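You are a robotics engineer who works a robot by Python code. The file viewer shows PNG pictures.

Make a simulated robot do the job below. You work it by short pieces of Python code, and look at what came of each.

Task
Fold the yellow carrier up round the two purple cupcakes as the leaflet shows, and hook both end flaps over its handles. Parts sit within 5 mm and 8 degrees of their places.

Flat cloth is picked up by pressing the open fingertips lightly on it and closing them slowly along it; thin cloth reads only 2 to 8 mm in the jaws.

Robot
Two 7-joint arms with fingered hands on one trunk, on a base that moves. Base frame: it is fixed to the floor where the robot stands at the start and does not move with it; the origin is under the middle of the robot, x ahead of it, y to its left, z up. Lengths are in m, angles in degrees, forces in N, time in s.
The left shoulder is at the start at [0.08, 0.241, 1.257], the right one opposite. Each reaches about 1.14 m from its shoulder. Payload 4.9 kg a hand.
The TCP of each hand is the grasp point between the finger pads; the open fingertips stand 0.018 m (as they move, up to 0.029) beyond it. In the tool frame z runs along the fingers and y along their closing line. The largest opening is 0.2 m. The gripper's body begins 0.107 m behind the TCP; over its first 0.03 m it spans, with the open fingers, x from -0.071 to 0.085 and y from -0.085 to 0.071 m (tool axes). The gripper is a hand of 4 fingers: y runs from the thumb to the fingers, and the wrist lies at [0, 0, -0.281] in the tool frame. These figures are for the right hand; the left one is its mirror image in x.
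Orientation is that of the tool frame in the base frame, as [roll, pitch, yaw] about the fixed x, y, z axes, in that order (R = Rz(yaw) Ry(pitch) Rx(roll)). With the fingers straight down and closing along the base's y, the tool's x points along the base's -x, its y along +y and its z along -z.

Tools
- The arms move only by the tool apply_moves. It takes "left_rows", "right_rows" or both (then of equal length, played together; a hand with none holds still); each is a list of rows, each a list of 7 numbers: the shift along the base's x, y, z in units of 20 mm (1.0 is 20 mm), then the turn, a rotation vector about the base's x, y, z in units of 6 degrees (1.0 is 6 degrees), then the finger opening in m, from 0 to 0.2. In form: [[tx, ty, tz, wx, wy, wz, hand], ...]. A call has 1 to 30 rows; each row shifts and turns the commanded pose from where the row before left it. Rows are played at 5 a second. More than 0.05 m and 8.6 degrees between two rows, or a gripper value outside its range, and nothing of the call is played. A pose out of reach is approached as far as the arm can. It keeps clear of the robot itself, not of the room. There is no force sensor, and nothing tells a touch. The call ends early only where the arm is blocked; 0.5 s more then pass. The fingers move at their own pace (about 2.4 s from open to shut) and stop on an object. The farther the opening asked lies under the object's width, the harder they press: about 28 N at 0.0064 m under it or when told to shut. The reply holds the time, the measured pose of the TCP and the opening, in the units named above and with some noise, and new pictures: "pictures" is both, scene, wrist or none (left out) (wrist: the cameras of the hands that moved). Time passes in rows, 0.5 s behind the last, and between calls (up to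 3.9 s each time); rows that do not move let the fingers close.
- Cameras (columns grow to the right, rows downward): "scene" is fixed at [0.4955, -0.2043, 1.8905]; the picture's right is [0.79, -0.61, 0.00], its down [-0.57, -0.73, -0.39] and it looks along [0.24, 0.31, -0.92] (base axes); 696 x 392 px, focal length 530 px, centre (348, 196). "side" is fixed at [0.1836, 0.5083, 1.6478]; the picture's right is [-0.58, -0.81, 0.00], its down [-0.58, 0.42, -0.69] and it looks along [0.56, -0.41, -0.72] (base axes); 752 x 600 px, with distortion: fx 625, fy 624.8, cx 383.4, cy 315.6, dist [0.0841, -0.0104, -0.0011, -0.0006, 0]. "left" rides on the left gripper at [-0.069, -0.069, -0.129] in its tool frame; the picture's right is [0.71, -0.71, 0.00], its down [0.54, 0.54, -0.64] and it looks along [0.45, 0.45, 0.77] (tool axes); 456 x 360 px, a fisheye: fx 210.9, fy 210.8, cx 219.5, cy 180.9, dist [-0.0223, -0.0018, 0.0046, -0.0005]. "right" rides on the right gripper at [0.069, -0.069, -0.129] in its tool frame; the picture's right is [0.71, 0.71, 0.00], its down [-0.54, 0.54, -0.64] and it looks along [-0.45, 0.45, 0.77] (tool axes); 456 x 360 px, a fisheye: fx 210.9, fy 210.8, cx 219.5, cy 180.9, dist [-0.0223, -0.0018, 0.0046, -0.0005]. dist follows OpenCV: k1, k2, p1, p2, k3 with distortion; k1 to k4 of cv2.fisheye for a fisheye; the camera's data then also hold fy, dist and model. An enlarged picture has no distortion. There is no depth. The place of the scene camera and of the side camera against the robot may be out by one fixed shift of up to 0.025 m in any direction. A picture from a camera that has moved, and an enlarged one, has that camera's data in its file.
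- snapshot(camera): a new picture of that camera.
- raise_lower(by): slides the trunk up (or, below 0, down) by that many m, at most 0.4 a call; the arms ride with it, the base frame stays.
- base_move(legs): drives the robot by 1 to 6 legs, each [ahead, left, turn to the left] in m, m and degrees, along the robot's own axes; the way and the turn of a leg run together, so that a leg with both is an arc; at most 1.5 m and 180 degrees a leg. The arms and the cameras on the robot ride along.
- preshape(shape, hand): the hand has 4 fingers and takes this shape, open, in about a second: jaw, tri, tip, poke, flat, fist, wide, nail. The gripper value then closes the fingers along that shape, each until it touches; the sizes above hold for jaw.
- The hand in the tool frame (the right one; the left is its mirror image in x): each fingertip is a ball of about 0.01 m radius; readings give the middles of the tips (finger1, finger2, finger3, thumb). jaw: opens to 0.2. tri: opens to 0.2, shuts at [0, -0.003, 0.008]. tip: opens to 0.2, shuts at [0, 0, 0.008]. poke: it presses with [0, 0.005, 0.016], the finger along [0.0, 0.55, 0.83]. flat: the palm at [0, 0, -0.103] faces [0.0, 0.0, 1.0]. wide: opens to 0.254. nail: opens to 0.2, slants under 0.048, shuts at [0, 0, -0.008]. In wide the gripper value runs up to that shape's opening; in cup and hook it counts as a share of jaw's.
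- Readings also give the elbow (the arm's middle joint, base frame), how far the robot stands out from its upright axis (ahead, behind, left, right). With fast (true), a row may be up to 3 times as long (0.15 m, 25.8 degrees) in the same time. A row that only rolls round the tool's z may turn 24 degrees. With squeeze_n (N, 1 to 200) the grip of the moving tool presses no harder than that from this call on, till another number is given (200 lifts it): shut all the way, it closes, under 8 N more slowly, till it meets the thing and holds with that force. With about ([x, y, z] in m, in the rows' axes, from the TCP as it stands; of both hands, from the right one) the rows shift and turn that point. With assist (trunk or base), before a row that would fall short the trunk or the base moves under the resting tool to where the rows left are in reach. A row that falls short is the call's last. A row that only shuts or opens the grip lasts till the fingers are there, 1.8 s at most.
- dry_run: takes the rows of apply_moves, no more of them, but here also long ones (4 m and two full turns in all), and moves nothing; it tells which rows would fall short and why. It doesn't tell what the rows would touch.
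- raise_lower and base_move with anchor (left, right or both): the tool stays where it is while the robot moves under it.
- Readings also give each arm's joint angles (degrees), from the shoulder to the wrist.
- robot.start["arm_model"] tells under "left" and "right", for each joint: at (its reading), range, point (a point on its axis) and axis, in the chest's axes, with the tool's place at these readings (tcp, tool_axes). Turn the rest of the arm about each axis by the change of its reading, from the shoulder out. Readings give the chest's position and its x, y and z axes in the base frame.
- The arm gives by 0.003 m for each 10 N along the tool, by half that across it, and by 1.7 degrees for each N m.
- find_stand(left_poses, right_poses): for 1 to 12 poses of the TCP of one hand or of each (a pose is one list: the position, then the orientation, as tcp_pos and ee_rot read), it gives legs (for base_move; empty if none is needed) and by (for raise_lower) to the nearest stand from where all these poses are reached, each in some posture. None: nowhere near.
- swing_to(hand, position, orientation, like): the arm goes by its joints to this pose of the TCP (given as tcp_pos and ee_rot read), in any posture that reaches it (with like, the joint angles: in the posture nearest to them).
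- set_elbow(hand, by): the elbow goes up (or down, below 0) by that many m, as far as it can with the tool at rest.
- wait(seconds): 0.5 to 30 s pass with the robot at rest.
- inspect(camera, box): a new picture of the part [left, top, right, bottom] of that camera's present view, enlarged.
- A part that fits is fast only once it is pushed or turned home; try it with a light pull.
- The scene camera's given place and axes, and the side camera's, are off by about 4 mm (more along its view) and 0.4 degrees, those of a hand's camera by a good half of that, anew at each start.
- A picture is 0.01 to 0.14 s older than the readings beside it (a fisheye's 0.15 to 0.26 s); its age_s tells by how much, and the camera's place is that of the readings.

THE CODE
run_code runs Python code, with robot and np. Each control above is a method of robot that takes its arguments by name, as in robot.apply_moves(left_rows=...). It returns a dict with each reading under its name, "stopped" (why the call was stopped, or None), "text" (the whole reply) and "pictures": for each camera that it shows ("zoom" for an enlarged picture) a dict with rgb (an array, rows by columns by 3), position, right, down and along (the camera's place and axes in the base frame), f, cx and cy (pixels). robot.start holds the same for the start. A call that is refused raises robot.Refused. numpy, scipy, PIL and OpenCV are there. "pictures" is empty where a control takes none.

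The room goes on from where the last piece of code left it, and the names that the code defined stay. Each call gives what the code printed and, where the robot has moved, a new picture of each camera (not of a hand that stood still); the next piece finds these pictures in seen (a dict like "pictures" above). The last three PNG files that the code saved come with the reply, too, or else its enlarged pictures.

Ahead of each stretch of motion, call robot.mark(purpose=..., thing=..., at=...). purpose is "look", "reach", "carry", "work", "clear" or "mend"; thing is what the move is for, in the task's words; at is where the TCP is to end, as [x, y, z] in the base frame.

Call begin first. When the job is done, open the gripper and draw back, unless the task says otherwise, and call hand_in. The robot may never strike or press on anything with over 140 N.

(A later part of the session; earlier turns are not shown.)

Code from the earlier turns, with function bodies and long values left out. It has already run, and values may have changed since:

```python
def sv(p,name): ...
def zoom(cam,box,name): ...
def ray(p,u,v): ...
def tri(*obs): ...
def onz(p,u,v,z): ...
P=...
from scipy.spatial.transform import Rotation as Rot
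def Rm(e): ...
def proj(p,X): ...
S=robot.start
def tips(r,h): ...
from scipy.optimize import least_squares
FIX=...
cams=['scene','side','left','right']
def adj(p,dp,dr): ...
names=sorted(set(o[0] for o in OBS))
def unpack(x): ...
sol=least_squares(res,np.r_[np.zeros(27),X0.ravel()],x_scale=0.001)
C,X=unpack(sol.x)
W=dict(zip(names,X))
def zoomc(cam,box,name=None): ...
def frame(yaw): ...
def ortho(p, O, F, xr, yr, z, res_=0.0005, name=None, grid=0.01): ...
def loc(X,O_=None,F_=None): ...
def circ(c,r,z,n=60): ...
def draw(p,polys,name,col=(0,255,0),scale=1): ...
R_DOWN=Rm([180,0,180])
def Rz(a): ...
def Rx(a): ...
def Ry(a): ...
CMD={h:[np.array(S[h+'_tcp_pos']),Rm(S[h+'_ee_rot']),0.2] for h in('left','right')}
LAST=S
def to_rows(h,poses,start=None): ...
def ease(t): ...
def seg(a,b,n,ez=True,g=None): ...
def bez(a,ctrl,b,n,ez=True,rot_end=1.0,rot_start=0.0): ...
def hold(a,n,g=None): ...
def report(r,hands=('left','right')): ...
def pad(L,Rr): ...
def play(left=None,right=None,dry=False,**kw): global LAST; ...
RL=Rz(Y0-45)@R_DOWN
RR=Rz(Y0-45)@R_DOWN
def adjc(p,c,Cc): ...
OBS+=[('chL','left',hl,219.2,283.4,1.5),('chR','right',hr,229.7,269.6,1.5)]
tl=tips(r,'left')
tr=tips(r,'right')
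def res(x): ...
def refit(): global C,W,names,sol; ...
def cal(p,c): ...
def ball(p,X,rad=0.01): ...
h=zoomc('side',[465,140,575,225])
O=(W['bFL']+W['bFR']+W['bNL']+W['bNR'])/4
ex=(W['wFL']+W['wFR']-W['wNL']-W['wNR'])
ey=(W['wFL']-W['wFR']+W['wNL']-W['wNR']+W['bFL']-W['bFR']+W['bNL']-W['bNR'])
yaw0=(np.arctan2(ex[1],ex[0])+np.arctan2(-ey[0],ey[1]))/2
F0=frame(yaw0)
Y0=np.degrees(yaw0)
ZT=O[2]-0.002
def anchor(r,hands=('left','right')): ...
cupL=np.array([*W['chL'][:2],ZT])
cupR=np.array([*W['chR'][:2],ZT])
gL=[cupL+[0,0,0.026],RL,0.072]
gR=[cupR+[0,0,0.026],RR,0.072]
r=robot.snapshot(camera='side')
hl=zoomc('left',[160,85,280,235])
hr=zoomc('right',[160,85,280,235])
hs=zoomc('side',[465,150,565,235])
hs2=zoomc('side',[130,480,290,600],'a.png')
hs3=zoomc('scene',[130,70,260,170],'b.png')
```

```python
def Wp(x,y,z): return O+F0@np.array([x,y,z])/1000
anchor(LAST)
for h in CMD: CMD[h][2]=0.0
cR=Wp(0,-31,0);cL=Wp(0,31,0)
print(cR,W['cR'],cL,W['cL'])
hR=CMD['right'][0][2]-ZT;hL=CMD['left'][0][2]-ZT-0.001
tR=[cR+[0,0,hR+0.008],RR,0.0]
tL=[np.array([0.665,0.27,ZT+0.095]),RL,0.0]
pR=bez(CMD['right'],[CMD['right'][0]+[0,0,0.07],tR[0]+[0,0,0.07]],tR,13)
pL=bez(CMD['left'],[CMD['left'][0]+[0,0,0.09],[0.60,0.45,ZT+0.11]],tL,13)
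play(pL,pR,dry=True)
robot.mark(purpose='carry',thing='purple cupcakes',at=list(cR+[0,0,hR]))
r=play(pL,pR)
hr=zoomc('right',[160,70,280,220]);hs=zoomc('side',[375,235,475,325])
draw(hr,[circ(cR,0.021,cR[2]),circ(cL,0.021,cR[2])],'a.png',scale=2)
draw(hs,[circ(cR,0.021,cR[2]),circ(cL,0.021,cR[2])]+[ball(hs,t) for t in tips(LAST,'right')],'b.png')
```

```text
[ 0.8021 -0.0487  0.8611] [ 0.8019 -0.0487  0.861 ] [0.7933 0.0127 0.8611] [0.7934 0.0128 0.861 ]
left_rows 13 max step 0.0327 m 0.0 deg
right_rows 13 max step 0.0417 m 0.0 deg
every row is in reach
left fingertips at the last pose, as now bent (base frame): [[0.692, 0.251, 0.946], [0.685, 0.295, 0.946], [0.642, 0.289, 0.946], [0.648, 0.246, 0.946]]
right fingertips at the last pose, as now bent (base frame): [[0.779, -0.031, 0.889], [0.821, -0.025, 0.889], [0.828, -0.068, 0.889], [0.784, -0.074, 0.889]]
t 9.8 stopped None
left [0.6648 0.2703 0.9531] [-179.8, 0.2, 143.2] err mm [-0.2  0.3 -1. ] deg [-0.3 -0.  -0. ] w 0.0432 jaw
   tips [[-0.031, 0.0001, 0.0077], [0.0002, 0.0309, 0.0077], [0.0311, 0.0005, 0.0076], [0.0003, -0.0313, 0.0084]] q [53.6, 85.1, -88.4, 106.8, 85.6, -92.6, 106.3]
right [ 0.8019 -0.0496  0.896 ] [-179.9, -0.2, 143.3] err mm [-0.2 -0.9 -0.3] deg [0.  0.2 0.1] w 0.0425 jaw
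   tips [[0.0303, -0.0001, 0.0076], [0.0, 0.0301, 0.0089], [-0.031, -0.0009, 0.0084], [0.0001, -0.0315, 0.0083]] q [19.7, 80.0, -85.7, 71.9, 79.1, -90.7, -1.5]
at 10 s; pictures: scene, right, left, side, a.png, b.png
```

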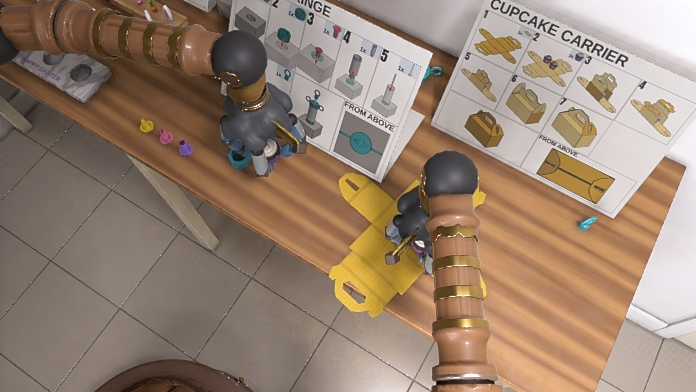

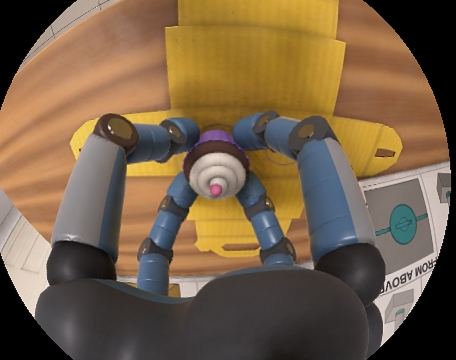

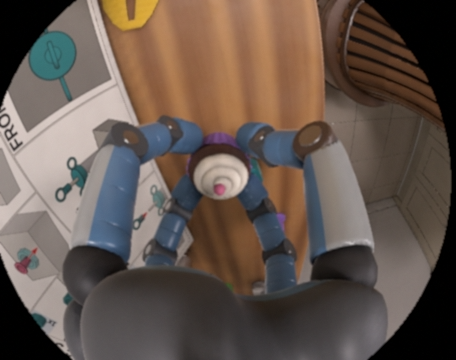

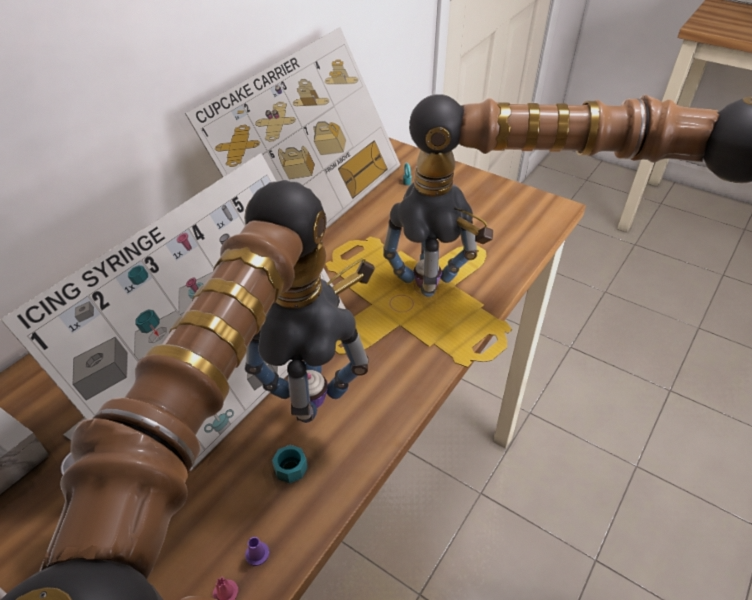

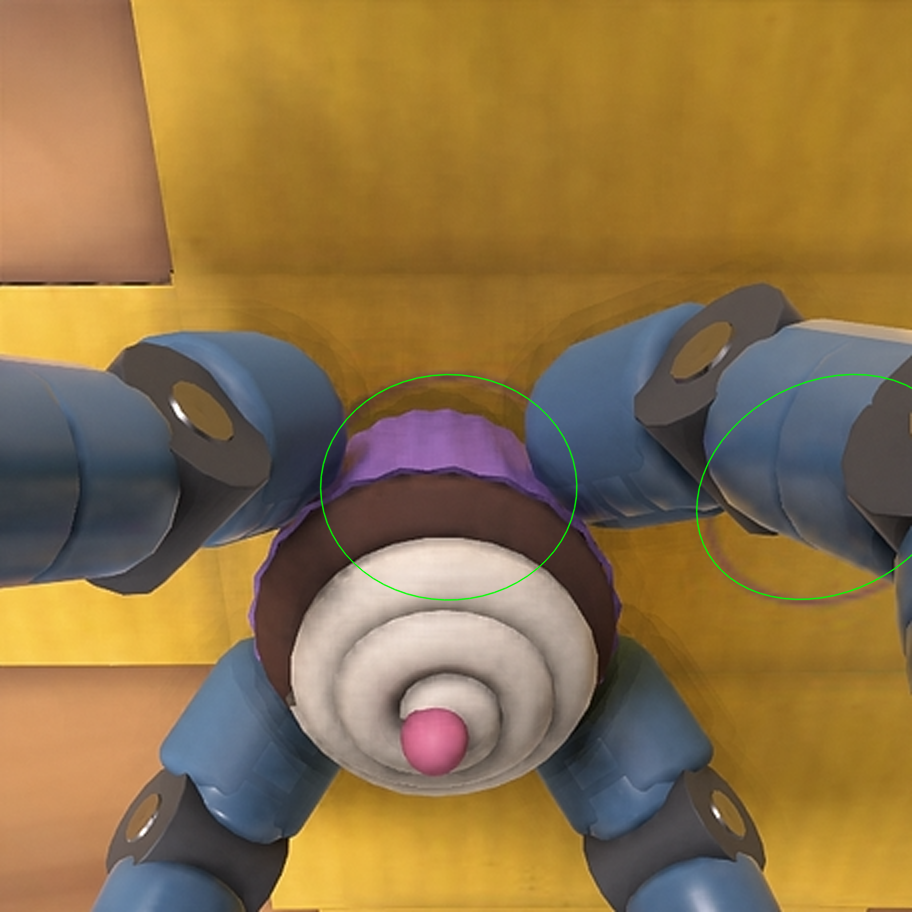

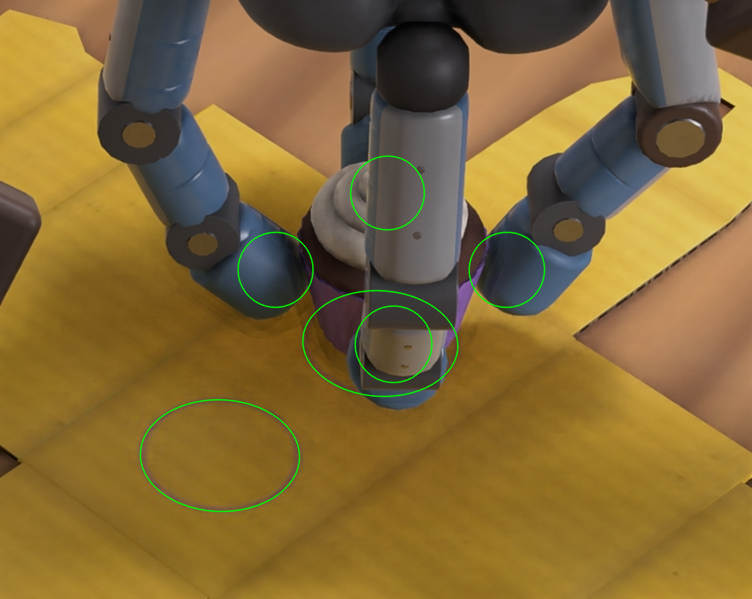

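```python
print(loc(onz(hr,217.5,205,cR[2]+0.008)),loc(onz(hr,223,189,cR[2])), loc(onz(hr,217.5,234,cR[2]+0.036)))
dR=[CMD['right'][0]+F0@[0.0,0.0017,-0.0082],RR,0.0]
robot.mark(purpose='carry',thing='right purple cupcake',at=list(dR[0]))
r=play(right=seg(CMD['right'],dR,3)+hold(dR,1)+hold(dR,2,0.07))
outR=[Wp(-20,-250,110),RR,0.07]
pR=bez(CMD['right'],[dR[0]+[0,0,0.10],dR[0]+[0,0,0.125]],outR,11)
tL=[cL+[0,0,hL+0.008],RL,0.0]
pL=hold(CMD['left'],5)+bez(CMD['left'],[[0.72,0.12,ZT+0.095],tL[0]+[0,0,0.07]],tL,11)
play(pL,pR,dry=True)
robot.mark(purpose='carry',thing='left purple cupcake',at=list(cL+[0,0,hL]))
r=play(pL,pR)
hl=zoomc('left',[150,40,290,230]);hs=zoomc('side',[365,245,465,335])
draw(hl,[circ(cR,0.021,cR[2]),circ(cL,0.021,cR[2])],'a.png',scale=2)
draw(hs,[circ(cR,0.021,cR[2]),circ(cL,0.021,cR[2])]+[ball(hs,t) for t in tips(LAST,'left')]+[ball(hs,cR+[0,0,0.0507],0.004)],'b.png')
```

```text
[-18.9089 -32.9443   8.    ] [-20.2822 -31.2922   0.    ] [-24.7005 -32.7657  36.    ]
t 12.1 stopped None
right [ 0.8025 -0.049   0.8881] [-179.9, -0.2, 143.3] err mm [ 0.6 -2.   0. ] deg [0.  0.2 0.1] w 0.0701 jaw
   tips [[0.0441, 0.0005, 0.0083], [0.0, 0.0449, 0.0083], [-0.0454, -0.0003, 0.0078], [0.0003, -0.0441, 0.0083]] q [19.5, 79.4, -85.9, 71.5, 78.7, -90.2, -1.7]
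left_rows 16 max step 0.0420 m 0.0 deg
right_rows 16 max step 0.0426 m 0.0 deg
every row is in reach
left fingertips at the last pose, as now bent (base frame): [[0.821, -0.006, 0.891], [0.814, 0.038, 0.891], [0.77, 0.032, 0.891], [0.776, -0.012, 0.891]]
right fingertips at the last pose, as now bent (base frame): [[0.779, -0.243, 0.964], [0.841, -0.233, 0.964], [0.85, -0.296, 0.964], [0.787, -0.305, 0.964]]
t 16.5 stopped None
left [0.7944 0.0146 0.8992] [179.7, 0.0, 143.2] err mm [1.1 1.9 0.4] deg [ 0.2 -0.2 -0. ] w 0.0431 jaw
   tips [[-0.031, 0.0001, 0.0077], [0.0002, 0.0309, 0.0077], [0.0311, 0.0005, 0.0076], [0.0003, -0.0313, 0.0084]] q [16.9, 82.1, -89.0, 71.9, 81.8, -88.2, 108.3]
right [ 0.8155 -0.2674  0.9718] [-180.0, -0.3, 143.3] err mm [1.8 0.9 0.7] deg [0.2 0.2 0.1] w 0.0699 jaw
   tips [[0.0441, 0.0005, 0.0083], [0.0, 0.0449, 0.0083], [-0.0454, -0.0003, 0.0078], [0.0003, -0.0441, 0.0083]] q [38.2, 84.2, -82.4, 76.2, 82.6, -95.7, -16.0]
at 17 s; pictures: scene, right, left, side, a.png, b.png
```

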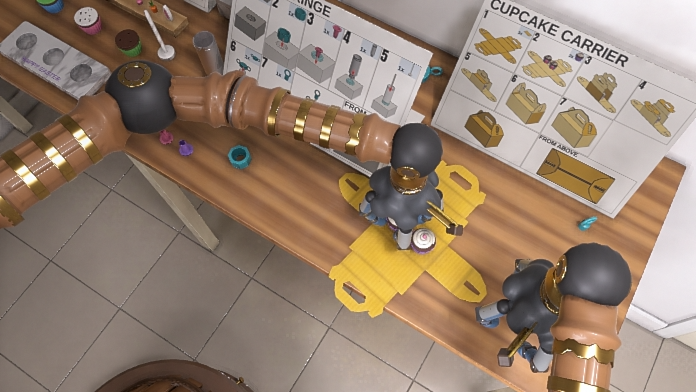

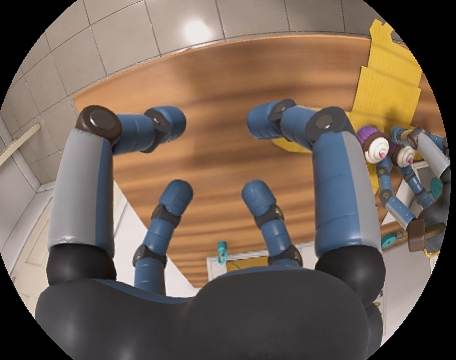

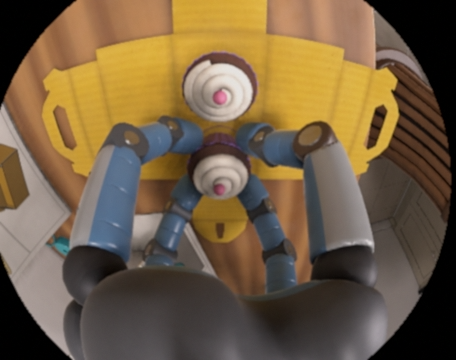

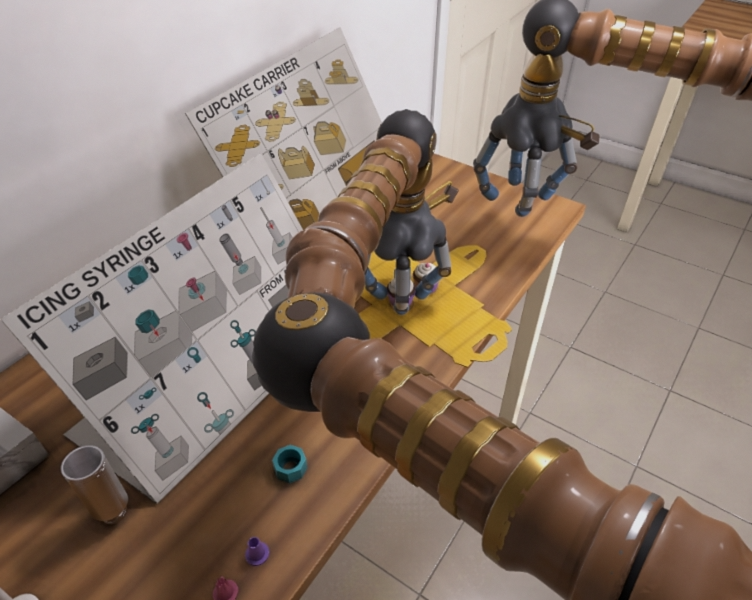

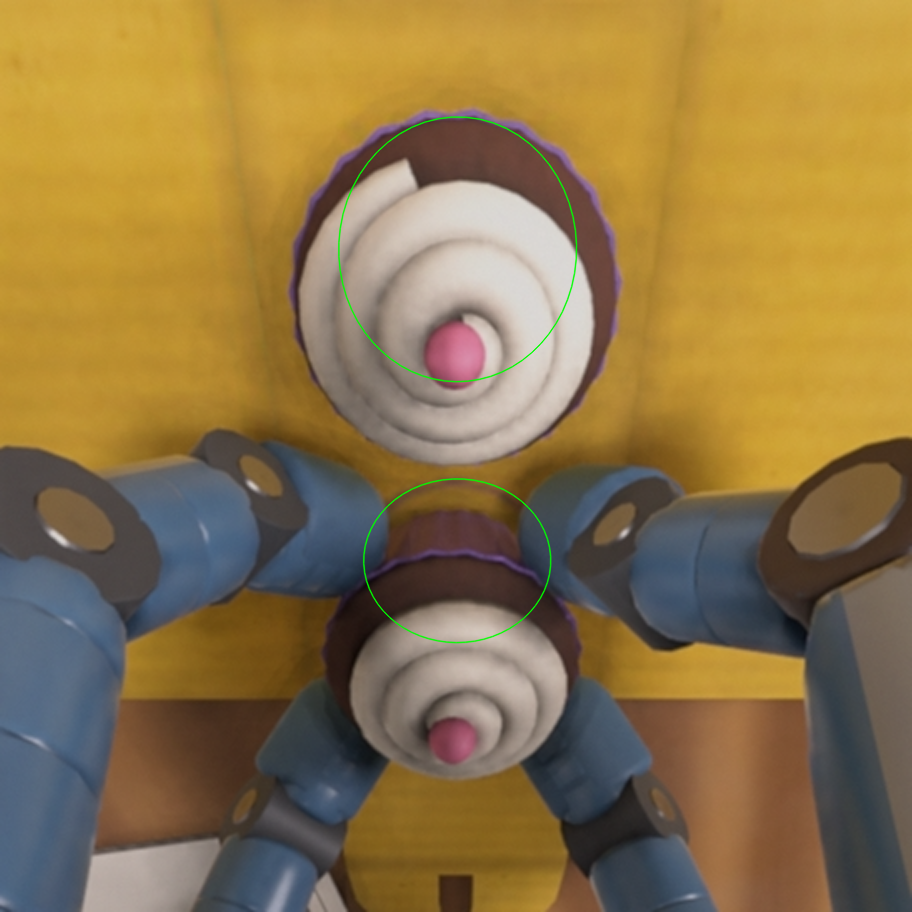

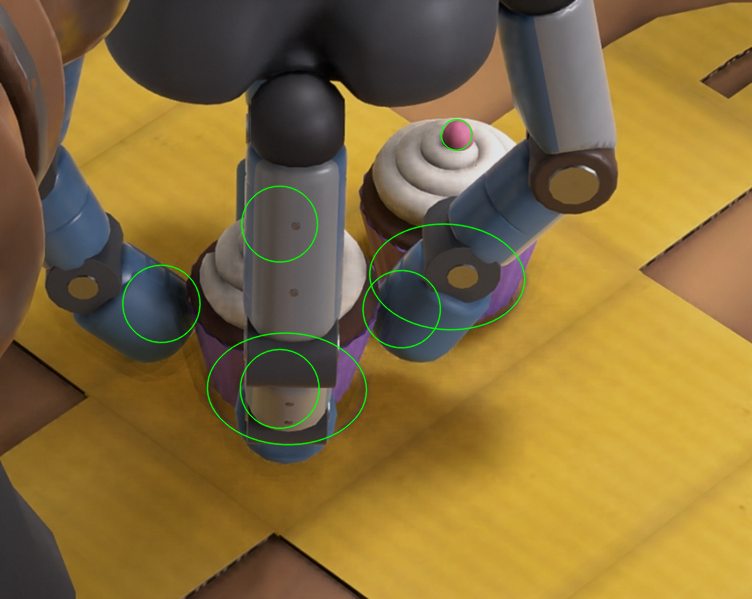

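```python
a=loc(onz(hl,227,255,cR[2]+0.008));b=loc(onz(hl,228,243.5,cR[2]));c=loc(onz(hl,226.5,276,cR[2]+0.036));print(a,b,c, loc(onz(hl,227.5,177,cR[2]+0.0507)))
off=np.array([a[0]-b[0],(a[1]+19)-(b[1]+20.7)]);print('offset of cupcake from ring',off)
off=np.clip(off,-1.5,1.5)
dL=[CMD['left'][0]+F0@[-off[0]/1000,-off[1]/1000,-0.0084],RL,0.0]
robot.mark(purpose='carry',thing='left purple cupcake',at=list(dL[0]))
r=play(left=seg(CMD['left'],dL,3)+hold(dL,1)+hold(dL,2,0.068),pictures='none')
upL=[dL[0]+[0,0,0.075],RL,0.068]
robot.mark(purpose='clear',thing='left purple cupcake',at=list(upL[0]))
r=play(left=seg(CMD['left'],upL,4))
hl=zoomc('left',[150,40,290,230]);hs=zoomc('side',[365,245,465,335])
ov=[circ(cR,0.025,cR[2]+0.028),circ(cL,0.025,cR[2]+0.028)]
draw(hl,ov+[ball(hl,c+[0,0,0.0507],0.004) for c in(cL,cR)],'a.png',scale=2)
draw(hs,ov+[ball(hs,c+[0,0,0.0507],0.004) for c in(cL,cR)],'b.png')
```

```text
[ 0.4761 13.2545  8.    ] [ 0.0643 12.0308  0.    ] [ 0.6122  6.9976 36.    ] [  0.2689 -30.7413  50.7   ]
offset of cupcake from ring [ 0.4118 -0.4763]
t 18.9 stopped None
left [0.7939 0.0141 0.8916] [179.7, 0.0, 143.2] err mm [1.1 1.  1.2] deg [ 0.2 -0.2 -0. ] w 0.0681 jaw
   tips [[-0.0437, 0.0003, 0.0083], [-0.0001, 0.0443, 0.0077], [0.043, -0.0005, 0.0083], [-0.0001, -0.0434, 0.0078]] q [16.7, 81.6, -89.2, 71.5, 81.3, -87.9, 108.1]
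t 20.1 stopped None
left [0.7957 0.0135 0.9662] [179.7, 0.1, 143.2] err mm [2.9 0.4 0.8] deg [ 0.2 -0.3 -0. ] w 0.0681 jaw
   tips [[-0.0437, 0.0003, 0.0083], [-0.0001, 0.0443, 0.0077], [0.043, -0.0005, 0.0083], [-0.0001, -0.0434, 0.0078]] q [16.7, 85.9, -85.6, 72.5, 84.3, -92.7, 108.6]
at 20 s; pictures: scene, left, side, a.png, b.png
```

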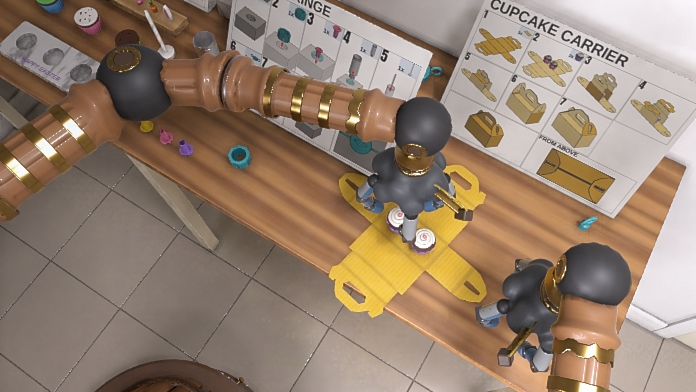

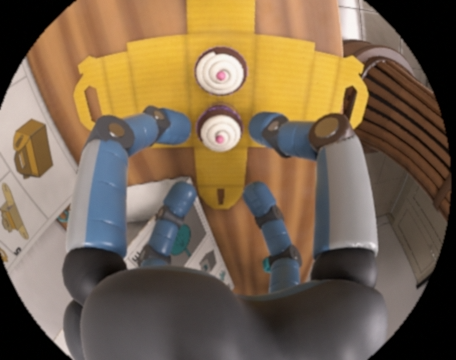

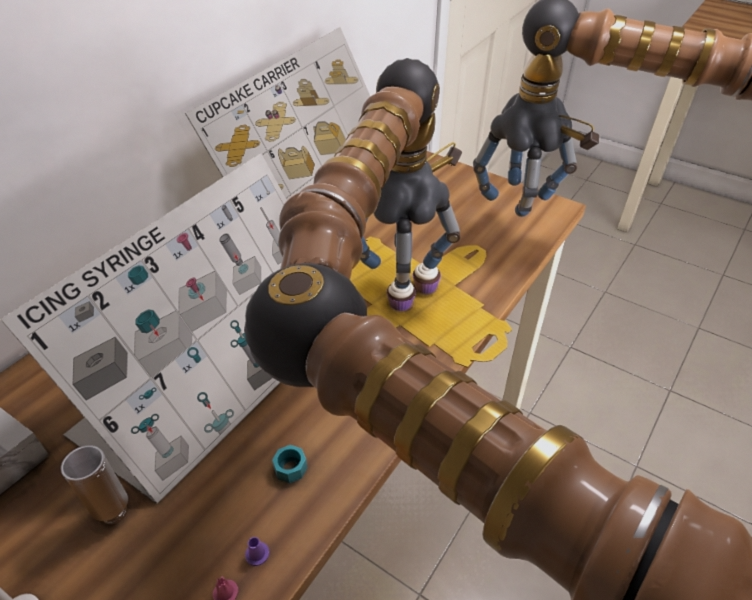

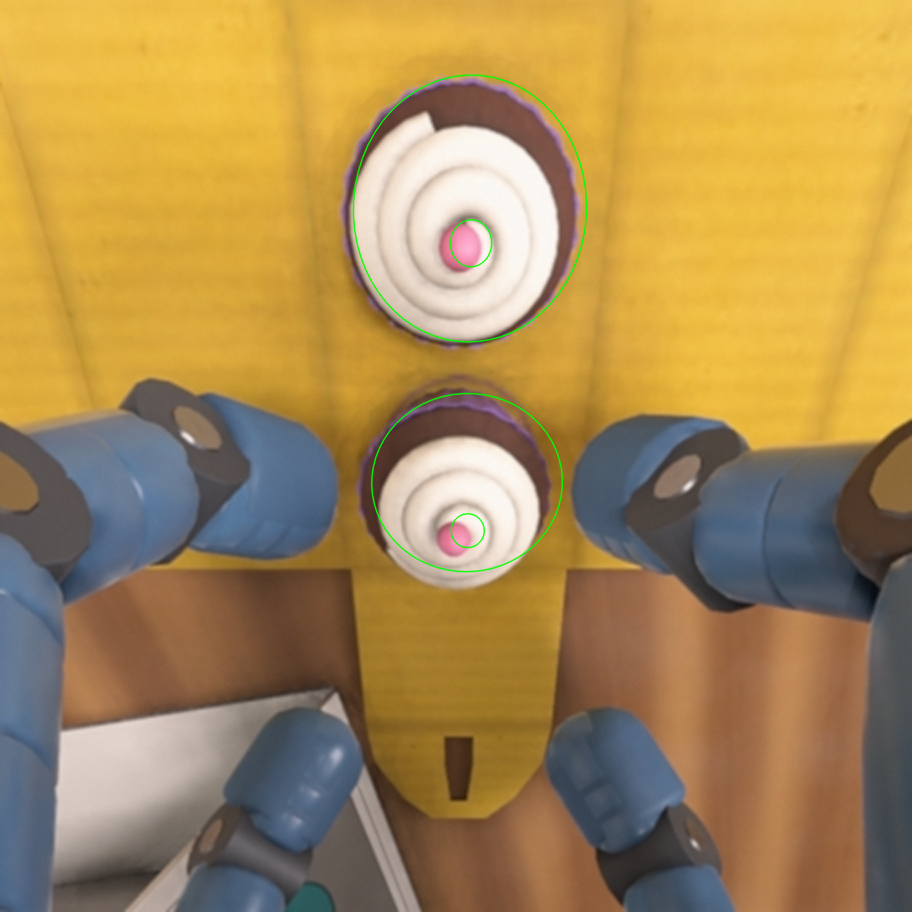

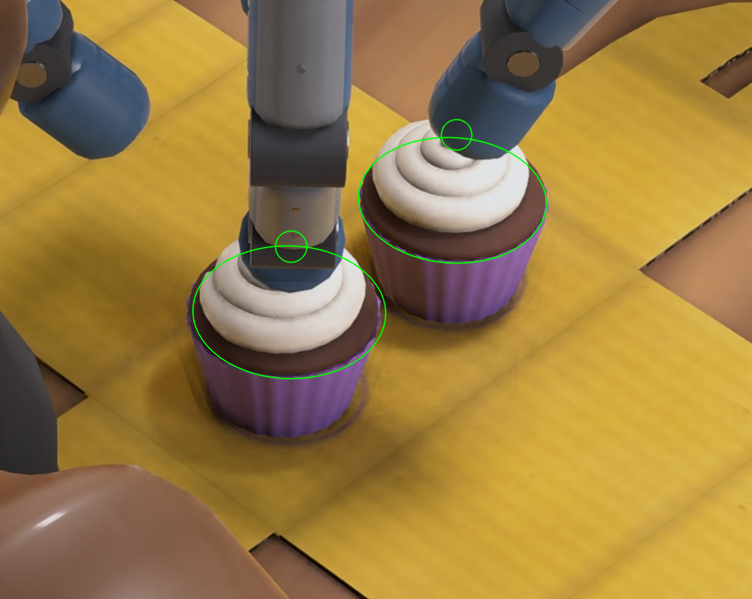

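```python
CMD['left'][0]=CMD['left'][0]+np.array([0.0012,0.0009,0.0004]);CMD['right'][0]=CMD['right'][0]+np.array([0.0007,-0.0007,0.0001])
robot.mark(purpose='reach',thing='far handle of the carrier',at=list(Wp(183,0,10)))
r=robot.preshape(shape='nail',hand='right');LAST=r;CMD['right'][2]=0.2;report(r);print(r['text'])
zoomc('side',[420,60,660,260],'a.png');zoomc('scene',[400,200,696,392],'b.png');
```

```text
t 21.0 stopped None
left [0.7954 0.0135 0.9661] [179.7, 0.0, 143.2] err mm [ 1.4 -0.5  0.3] deg [ 0.2 -0.2 -0. ] w 0.0681 jaw
   tips [[-0.0437, 0.0003, 0.0083], [-0.0001, 0.0443, 0.0077], [0.043, -0.0005, 0.0083], [-0.0001, -0.0434, 0.0078]] q [16.7, 85.9, -85.6, 72.5, 84.3, -92.7, 108.6]
right [ 0.8159 -0.2692  0.9722] [-180.0, -0.3, 143.3] err mm [ 1.5 -0.2  1. ] deg [0.2 0.2 0.1] w 0.1917 nail
   tips [[0.1358, -0.0001, -0.0048], [0.0, 0.1094, 0.0085], [-0.1353, -0.0005, -0.0057], [0.0004, -0.1076, 0.0084]] q [38.2, 84.1, -82.5, 76.1, 82.5, -95.6, -16.1]
t: 21.0
left_tcp_pos: [0.7954, 0.0135, 0.9661]
left_ee_rot: [179.7, 0.0, 143.2]
left_grip_width: 0.0681
left_shape: jaw
left_fingertips: [[-0.0437, 0.0003, 0.0083], [-0.0001, 0.0443, 0.0077], [0.043, -0.0005, 0.0083], [-0.0001, -0.0434, 0.0078]]
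left_joint angles: [16.7, 85.9, -85.6, 72.5, 84.3, -92.7, 108.6]
left_elbow: [0.5155, 0.3303, 1.2343]
right_tcp_pos: [0.8159, -0.2692, 0.9722]
right_ee_rot: [-180.0, -0.3, 143.3]
right_grip_width: 0.1917
right_shape: nail
right_fingertips: [[0.1358, -0.0001, -0.0048], [0.0, 0.1094, 0.0085], [-0.1353, -0.0005, -0.0057], [0.0004, -0.1076, 0.0084]]
right_joint angles: [38.2, 84.1, -82.5, 76.1, 82.5, -95.6, -16.1]
right_elbow: [0.4566, -0.4817, 1.223]
trunk travel left (down, up): [-0.279, 0.561]
robot x, y, heading: [0.0016, 0.0038, 0.4]
stands out: [0.941, 0.3, 0.41, 0.57]
chest position: [0.0083, -0.0029, 1.2631]
chest axes: [[1.0, 0.0, -0.006], [0.0, 1.0, 0.001], [0.006, -0.001, 1.0]]
at 21 s; pictures: scene, right, side, a.png, b.png
```

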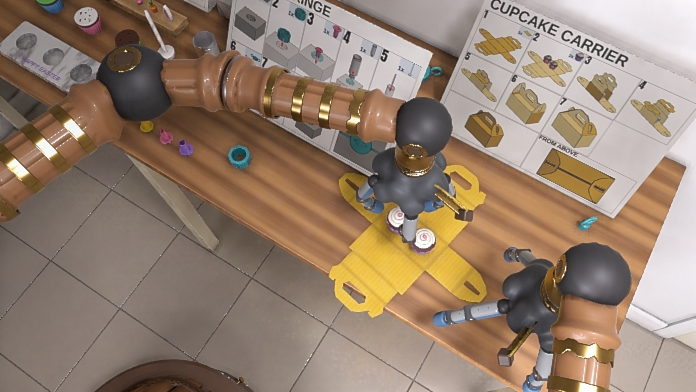

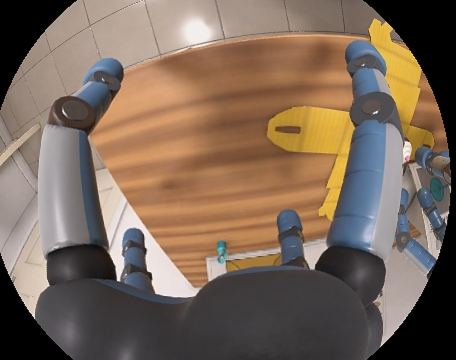

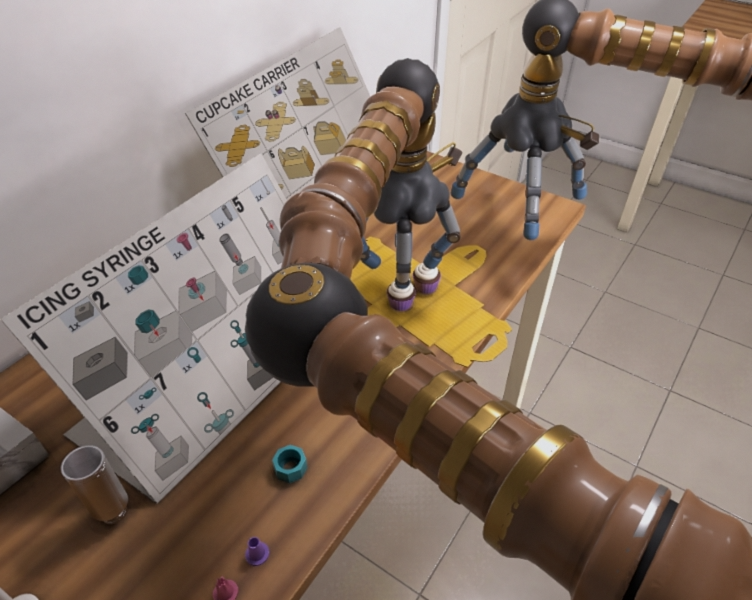

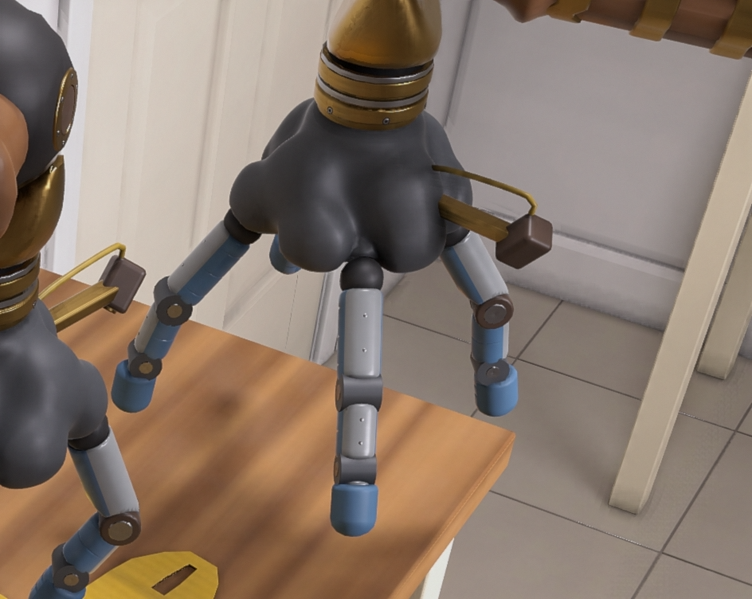

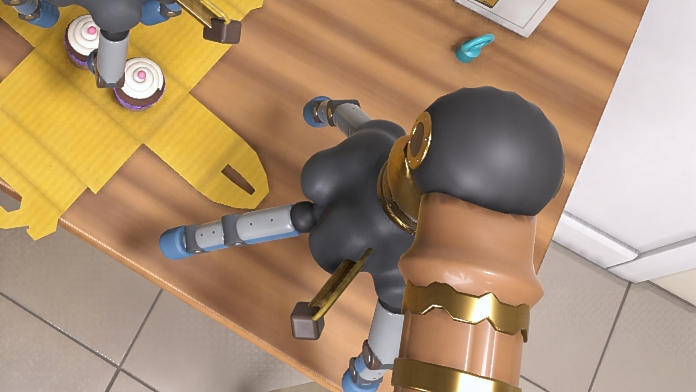

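```python
hs=zoomc('side',[440,300,540,380]);hc=zoomc('scene',[300,245,430,335]);hr=zoomc('right',[230,10,430,130])
ortho(hs,O,F0,(-0.21,-0.12),(-0.11,0.09),-0.002,0.0002,'a.png')
ortho(hc,O,F0,(-0.21,-0.12),(-0.11,0.09),-0.002,0.0002,'b.png')
def RLoc(Rl): return F0@Rl      # orientation given in carrier axes
D0=R_DOWN
def eul(R): return [float(x) for x in Rot.from_matrix(R).as_euler('xyz',degrees=True)]
def pose6(p,R): return [float(x) for x in p]+eul(R)
Lvert=Rz(-45)@D0                # left, vertical, camera on the right
Rnail=Rz(-90)@D0                # right, vertical, thumb towards the robot
lp=[pose6(Wp(-185,0,0),RLoc(Rz(-15)@Ry(-90)@Lvert)),pose6(Wp(-140,0,104),RLoc(Ry(-45)@Rx(-15)@Lvert)),pose6(Wp(0,0,112),RLoc(Lvert)),pose6(Wp(0,150,20),RLoc(Rx(-35)@Lvert))]
rp=[pose6(Wp(183,-10,5),RLoc(Rnail)),pose6(Wp(30,-40,120),RLoc(Ry(-60)@Rnail)),pose6(Wp(0,-160,10),RLoc(Rx(35)@Rz(-45)@D0))]
print(robot.find_stand(left_poses=lp,right_poses=rp))
print(robot.find_stand(right_poses=rp))
print(robot.find_stand(left_poses=lp))
```

```text
{'stopped': None, 'text': 'legs: [[0.225, 0.225, 0.0]]\nby: 0.0', 'legs': [[0.225, 0.225, 0.0]], 'by': 0.0, 'pictures': {}}
{'stopped': None, 'text': 'legs: [[0.3, -0.075, 0.0]]\nby: 0.0', 'legs': [[0.3, -0.075, 0.0]], 'by': 0.0, 'pictures': {}}
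{'stopped': None, 'text': 'legs: [[0.075, 0.0, 0.0]]\nby: 0.0', 'legs': [[0.075, 0.0, 0.0]], 'by': 0.0, 'pictures': {}}
at 21 s; pictures: scene, side, a.png, b.png
```

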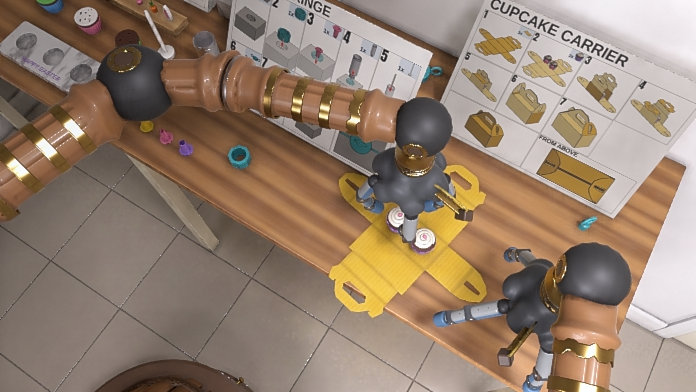

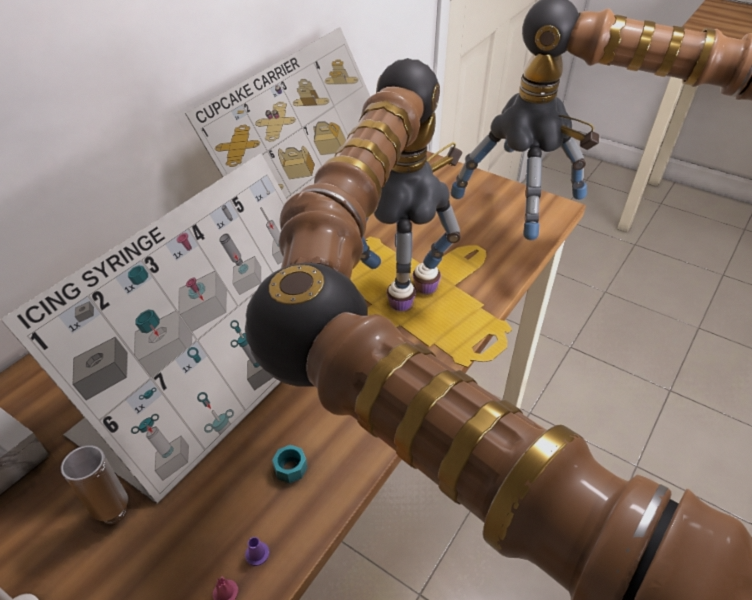

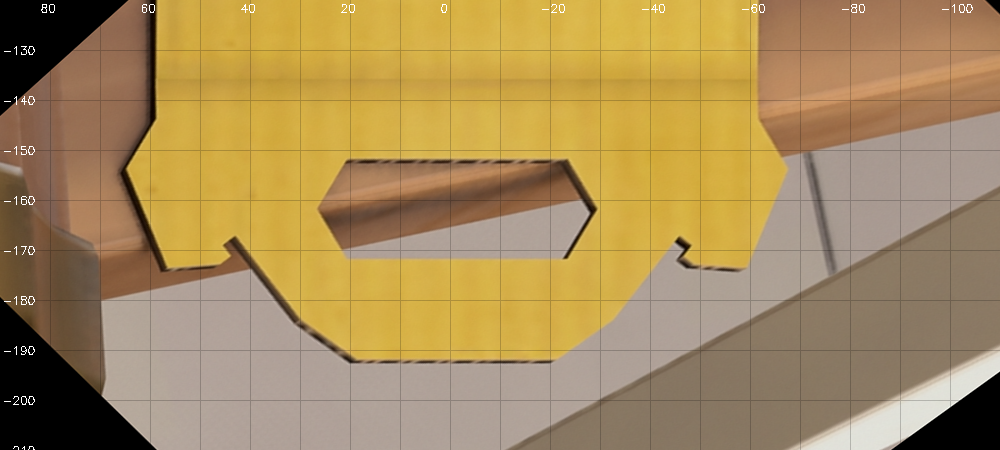

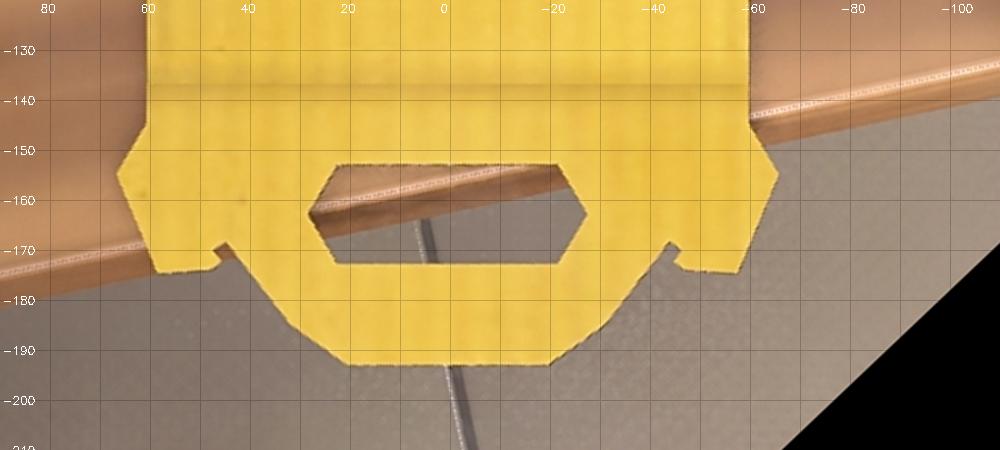

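```python
AM=S['arm_model']
def fk(h,q):
    m=AM[h];R=np.eye(3);t=np.zeros(3);pts=[];axs=[]
    for i in range(7):
        a=np.array(m['axis'][i]);a=a/np.linalg.norm(a);p=np.array(m['point'][i])
        pts.append(R@p+t);axs.append(R@a)
        Ri=Rot.from_rotvec(a*np.radians(q[i]-m['at'][i])).as_matrix()
        t=t+R@(p-Ri@p);R=R@Ri
    return R@np.array(m['tcp'])+t,R@np.array(m['tool_axes']).T,np.array(pts),np.array(axs)
for h in('left','right'):
    p,R,_,_=fk(h,LAST[h+'_joint angles']);A=np.array(LAST['chest axes']).T
    print(h,A@p+LAST['chest position'],eul(A@R),LAST[h+'_tcp_pos'])
def dry_pose(h,poses,n=6):
    out=[];a=CMD[h]
    for b in poses: out+=seg(a,b,n,ez=False);a=b
    r=robot.dry_run(**{h+'_rows':to_rows(h,out)});return r['text']
for bx in(0.10,0.13,0.16):
  for yw,pt in((0,90),(15,90),(25,90),(15,70)):
    sh=np.array([bx,0,0]);Rl=RLoc(Rz(-yw)@Ry(-pt)@Lvert)
    print(bx,yw,pt,dry_pose('left',[[Wp(-215,0,10)-sh,Rl,0.06],[Wp(-183,0,0)-sh,Rl,0.06]],8).split('left fingertips')[0][:300])
```

```text
left [0.7913 0.0103 0.9704] [179.61758001647632, 0.2825351185567851, 143.11834340734885] [0.7954, 0.0135, 0.9661]
right [ 0.8106 -0.2707  0.9771] [179.7448696358964, -0.09572049714488556, 143.2331343408878] [0.8159, -0.2692, 0.9722]
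0.1 0 90 every row is in reach

0.1 15 90 every row is in reach

0.1 25 90 every row is in reach

0.1 15 70 every row is in reach

0.13 0 90 left hand would fall short: row 6, 7, 8, 9, 10, 11, 12, 13, 14, 15, 16 (row 6: joint 6, 7 at its end (1 is at the shoulder); short by 0.031 m and 8.0 degrees; another posture of the arm reaches the last pose; with assist the robot looks for a place from which the rows are in reach)

0.13 15 90 every row is in reach

0.13 25 90 every row is in reach

0.13 15 70 every row is in reach

0.16 0 90 left hand would fall short: row 6, 7, 8, 9, 10, 11, 12, 13, 14, 15, 16 (row 6: joint 6, 7 at its end (1 is at the shoulder); short by 0.043 m and 10.0 degrees; another posture of the arm reaches the last pose; with assist the robot looks for a place from which the rows are in reach)

0.16 15 90 every row is in reach

0.16 25 90 every row is in reach

0.16 15 70 every row is in reach
at 21 s; pictures: scene, side
```

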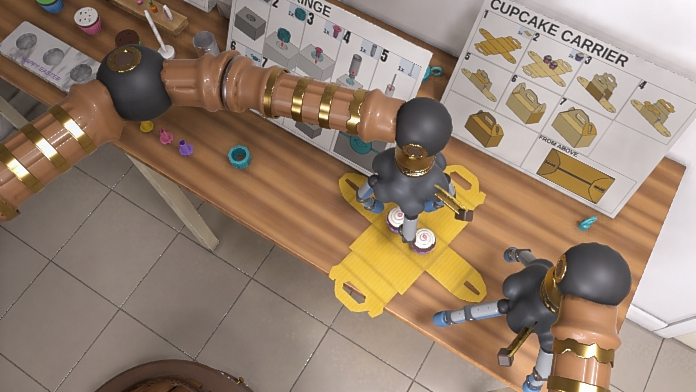

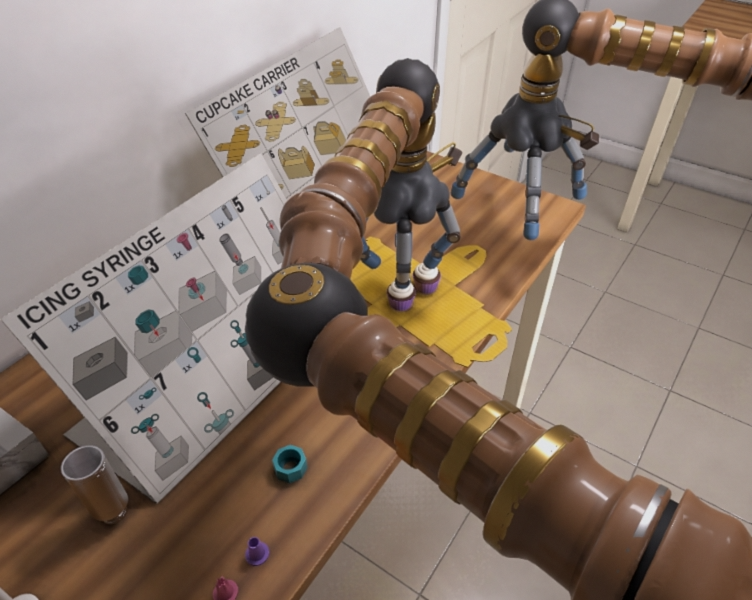

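```python
sh=np.array([0.14,0,0])
RLh=RLoc(Rz(-15)@Ry(-90)@Lvert)
preL=[Wp(-232,8,8)-sh,RLh,0.05]
pL=bez(CMD['left'],[[0.53,-0.03,0.98]],preL,14)
preR=[np.array([0.835,-0.20,0.955]),RLoc(Rnail),0.032]
pR=bez(CMD['right'],[],preR,14)
play(pL,pR,dry=True)
robot.mark(purpose='reach',thing='handles of the carrier',at=list(Wp(-183,0,0)))
r=play(pL,pR)
r=robot.base_move(legs=[[0.14,0,0]]);LAST=r
for h in CMD: CMD[h][0]=CMD[h][0]+sh
report(r);print(r['text'])
hs=zoomc('side',[380,120,560,260],'a.png');hr=zoomc('right',[160,110,280,230],'b.png');
```

```text
left_rows 14 max step 0.0366 m 8.1 deg
right_rows 14 max step 0.0066 m 4.0 deg
left hand would fall short: row 9, 10, 11, 12, 13, 14 (row 9: joint 6, 7 at its end (1 is at the shoulder); short by 0.003 m and 1.0 degrees; another posture of the arm reaches the last pose; with assist the robot looks for a place from which the rows are in reach)
left fingertips at the last pose, as now bent (base frame): [[0.432, -0.076, 0.9], [0.439, -0.014, 0.9], [0.439, -0.014, 0.838], [0.432, -0.076, 0.838]]
right fingertips at the last pose, as now bent (base frame): [[0.815, -0.062, 0.963], [0.944, -0.185, 0.948], [0.855, -0.338, 0.964], [0.726, -0.216, 0.948]]
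t 23.8 stopped None
left [ 0.5146 -0.0314  0.9268] [130.6, 40.5, 114.9] err mm [87.7 11.9 57.7] deg [-0.4 29.8  3.4] w 0.05 jaw
   tips [[-0.0347, 0.0001, 0.0076], [-0.0008, 0.0345, 0.0074], [0.0355, 0.0002, 0.0082], [-0.0006, -0.0348, 0.0077]] q [11.9, 82.6, -121.1, 140.8, 12.8, -116.0, 172.4]
right [ 0.8309 -0.2162  0.96  ] [179.7, -0.1, 109.0] err mm [ -4.1 -16.2   5. ] deg [ 0.2 -0.3 10.8] w 0.047 nail
   tips [[0.1459, -0.0002, -0.0145], [0.0008, 0.028, -0.0079], [-0.1459, -0.0003, -0.0137], [0.0008, -0.0361, -0.0031]] q [32.2, 83.0, -81.6, 72.2, 80.5, -95.4, 20.0]
t 26.0 stopped None
left [ 0.6559 -0.0304  0.9274] [130.5, 40.4, 114.9] err mm [89.  12.9 58.3] deg [-0.3 29.8  3.5] w 0.05 jaw
   tips [[-0.0347, 0.0001, 0.0076], [-0.0008, 0.0345, 0.0074], [0.0355, 0.0002, 0.0082], [-0.0006, -0.0348, 0.0077]] q [11.9, 82.6, -121.2, 140.7, 12.8, -116.0, 172.4]
right [ 0.9713 -0.2143  0.9591] [179.8, -0.1, 109.1] err mm [ -3.7 -14.3   4.1] deg [ 0.1 -0.2 10.9] w 0.0324 nail
   tips [[0.1462, -0.0007, -0.0124], [0.0003, 0.0261, -0.0081], [-0.1453, -0.0001, -0.0143], [0.0001, -0.0251, -0.0072]] q [32.1, 83.0, -81.6, 72.2, 80.5, -95.4, 20.0]
t: 26.0
left_tcp_pos: [0.6559, -0.0304, 0.9274]
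left_ee_rot: [130.5, 40.4, 114.9]
left_grip_width: 0.05
left_shape: jaw
left_fingertips: [[-0.0347, 0.0001, 0.0076], [-0.0008, 0.0345, 0.0074], [0.0355, 0.0002, 0.0082], [-0.0006, -0.0348, 0.0077]]
left_joint angles: [11.9, 82.6, -121.2, 140.7, 12.8, -116.0, 172.4]
left_elbow: [0.6569, 0.2969, 1.1795]
right_tcp_pos: [0.9713, -0.2143, 0.9591]
right_ee_rot: [179.8, -0.1, 109.1]
right_grip_width: 0.0324
right_shape: nail
right_fingertips: [[0.1462, -0.0007, -0.0124], [0.0003, 0.0261, -0.0081], [-0.1453, -0.0001, -0.0143], [0.0001, -0.0251, -0.0072]]
right_joint angles: [32.1, 83.0, -81.6, 72.2, 80.5, -95.4, 20.0]
right_elbow: [0.6201, -0.4438, 1.2124]
trunk travel left (down, up): [-0.277, 0.563]
robot x, y, heading: [0.1375, 0.0003, 0.0]
stands out: [0.921, 0.3, 0.389, 0.53]
chest position: [0.1462, -0.0019, 1.2596]
chest axes: [[1.0, 0.0016, -0.0058], [-0.0016, 1.0, 0.0009], [0.0058, -0.0009, 1.0]]
at 26 s; pictures: scene, right, left, side, a.png, b.png
```

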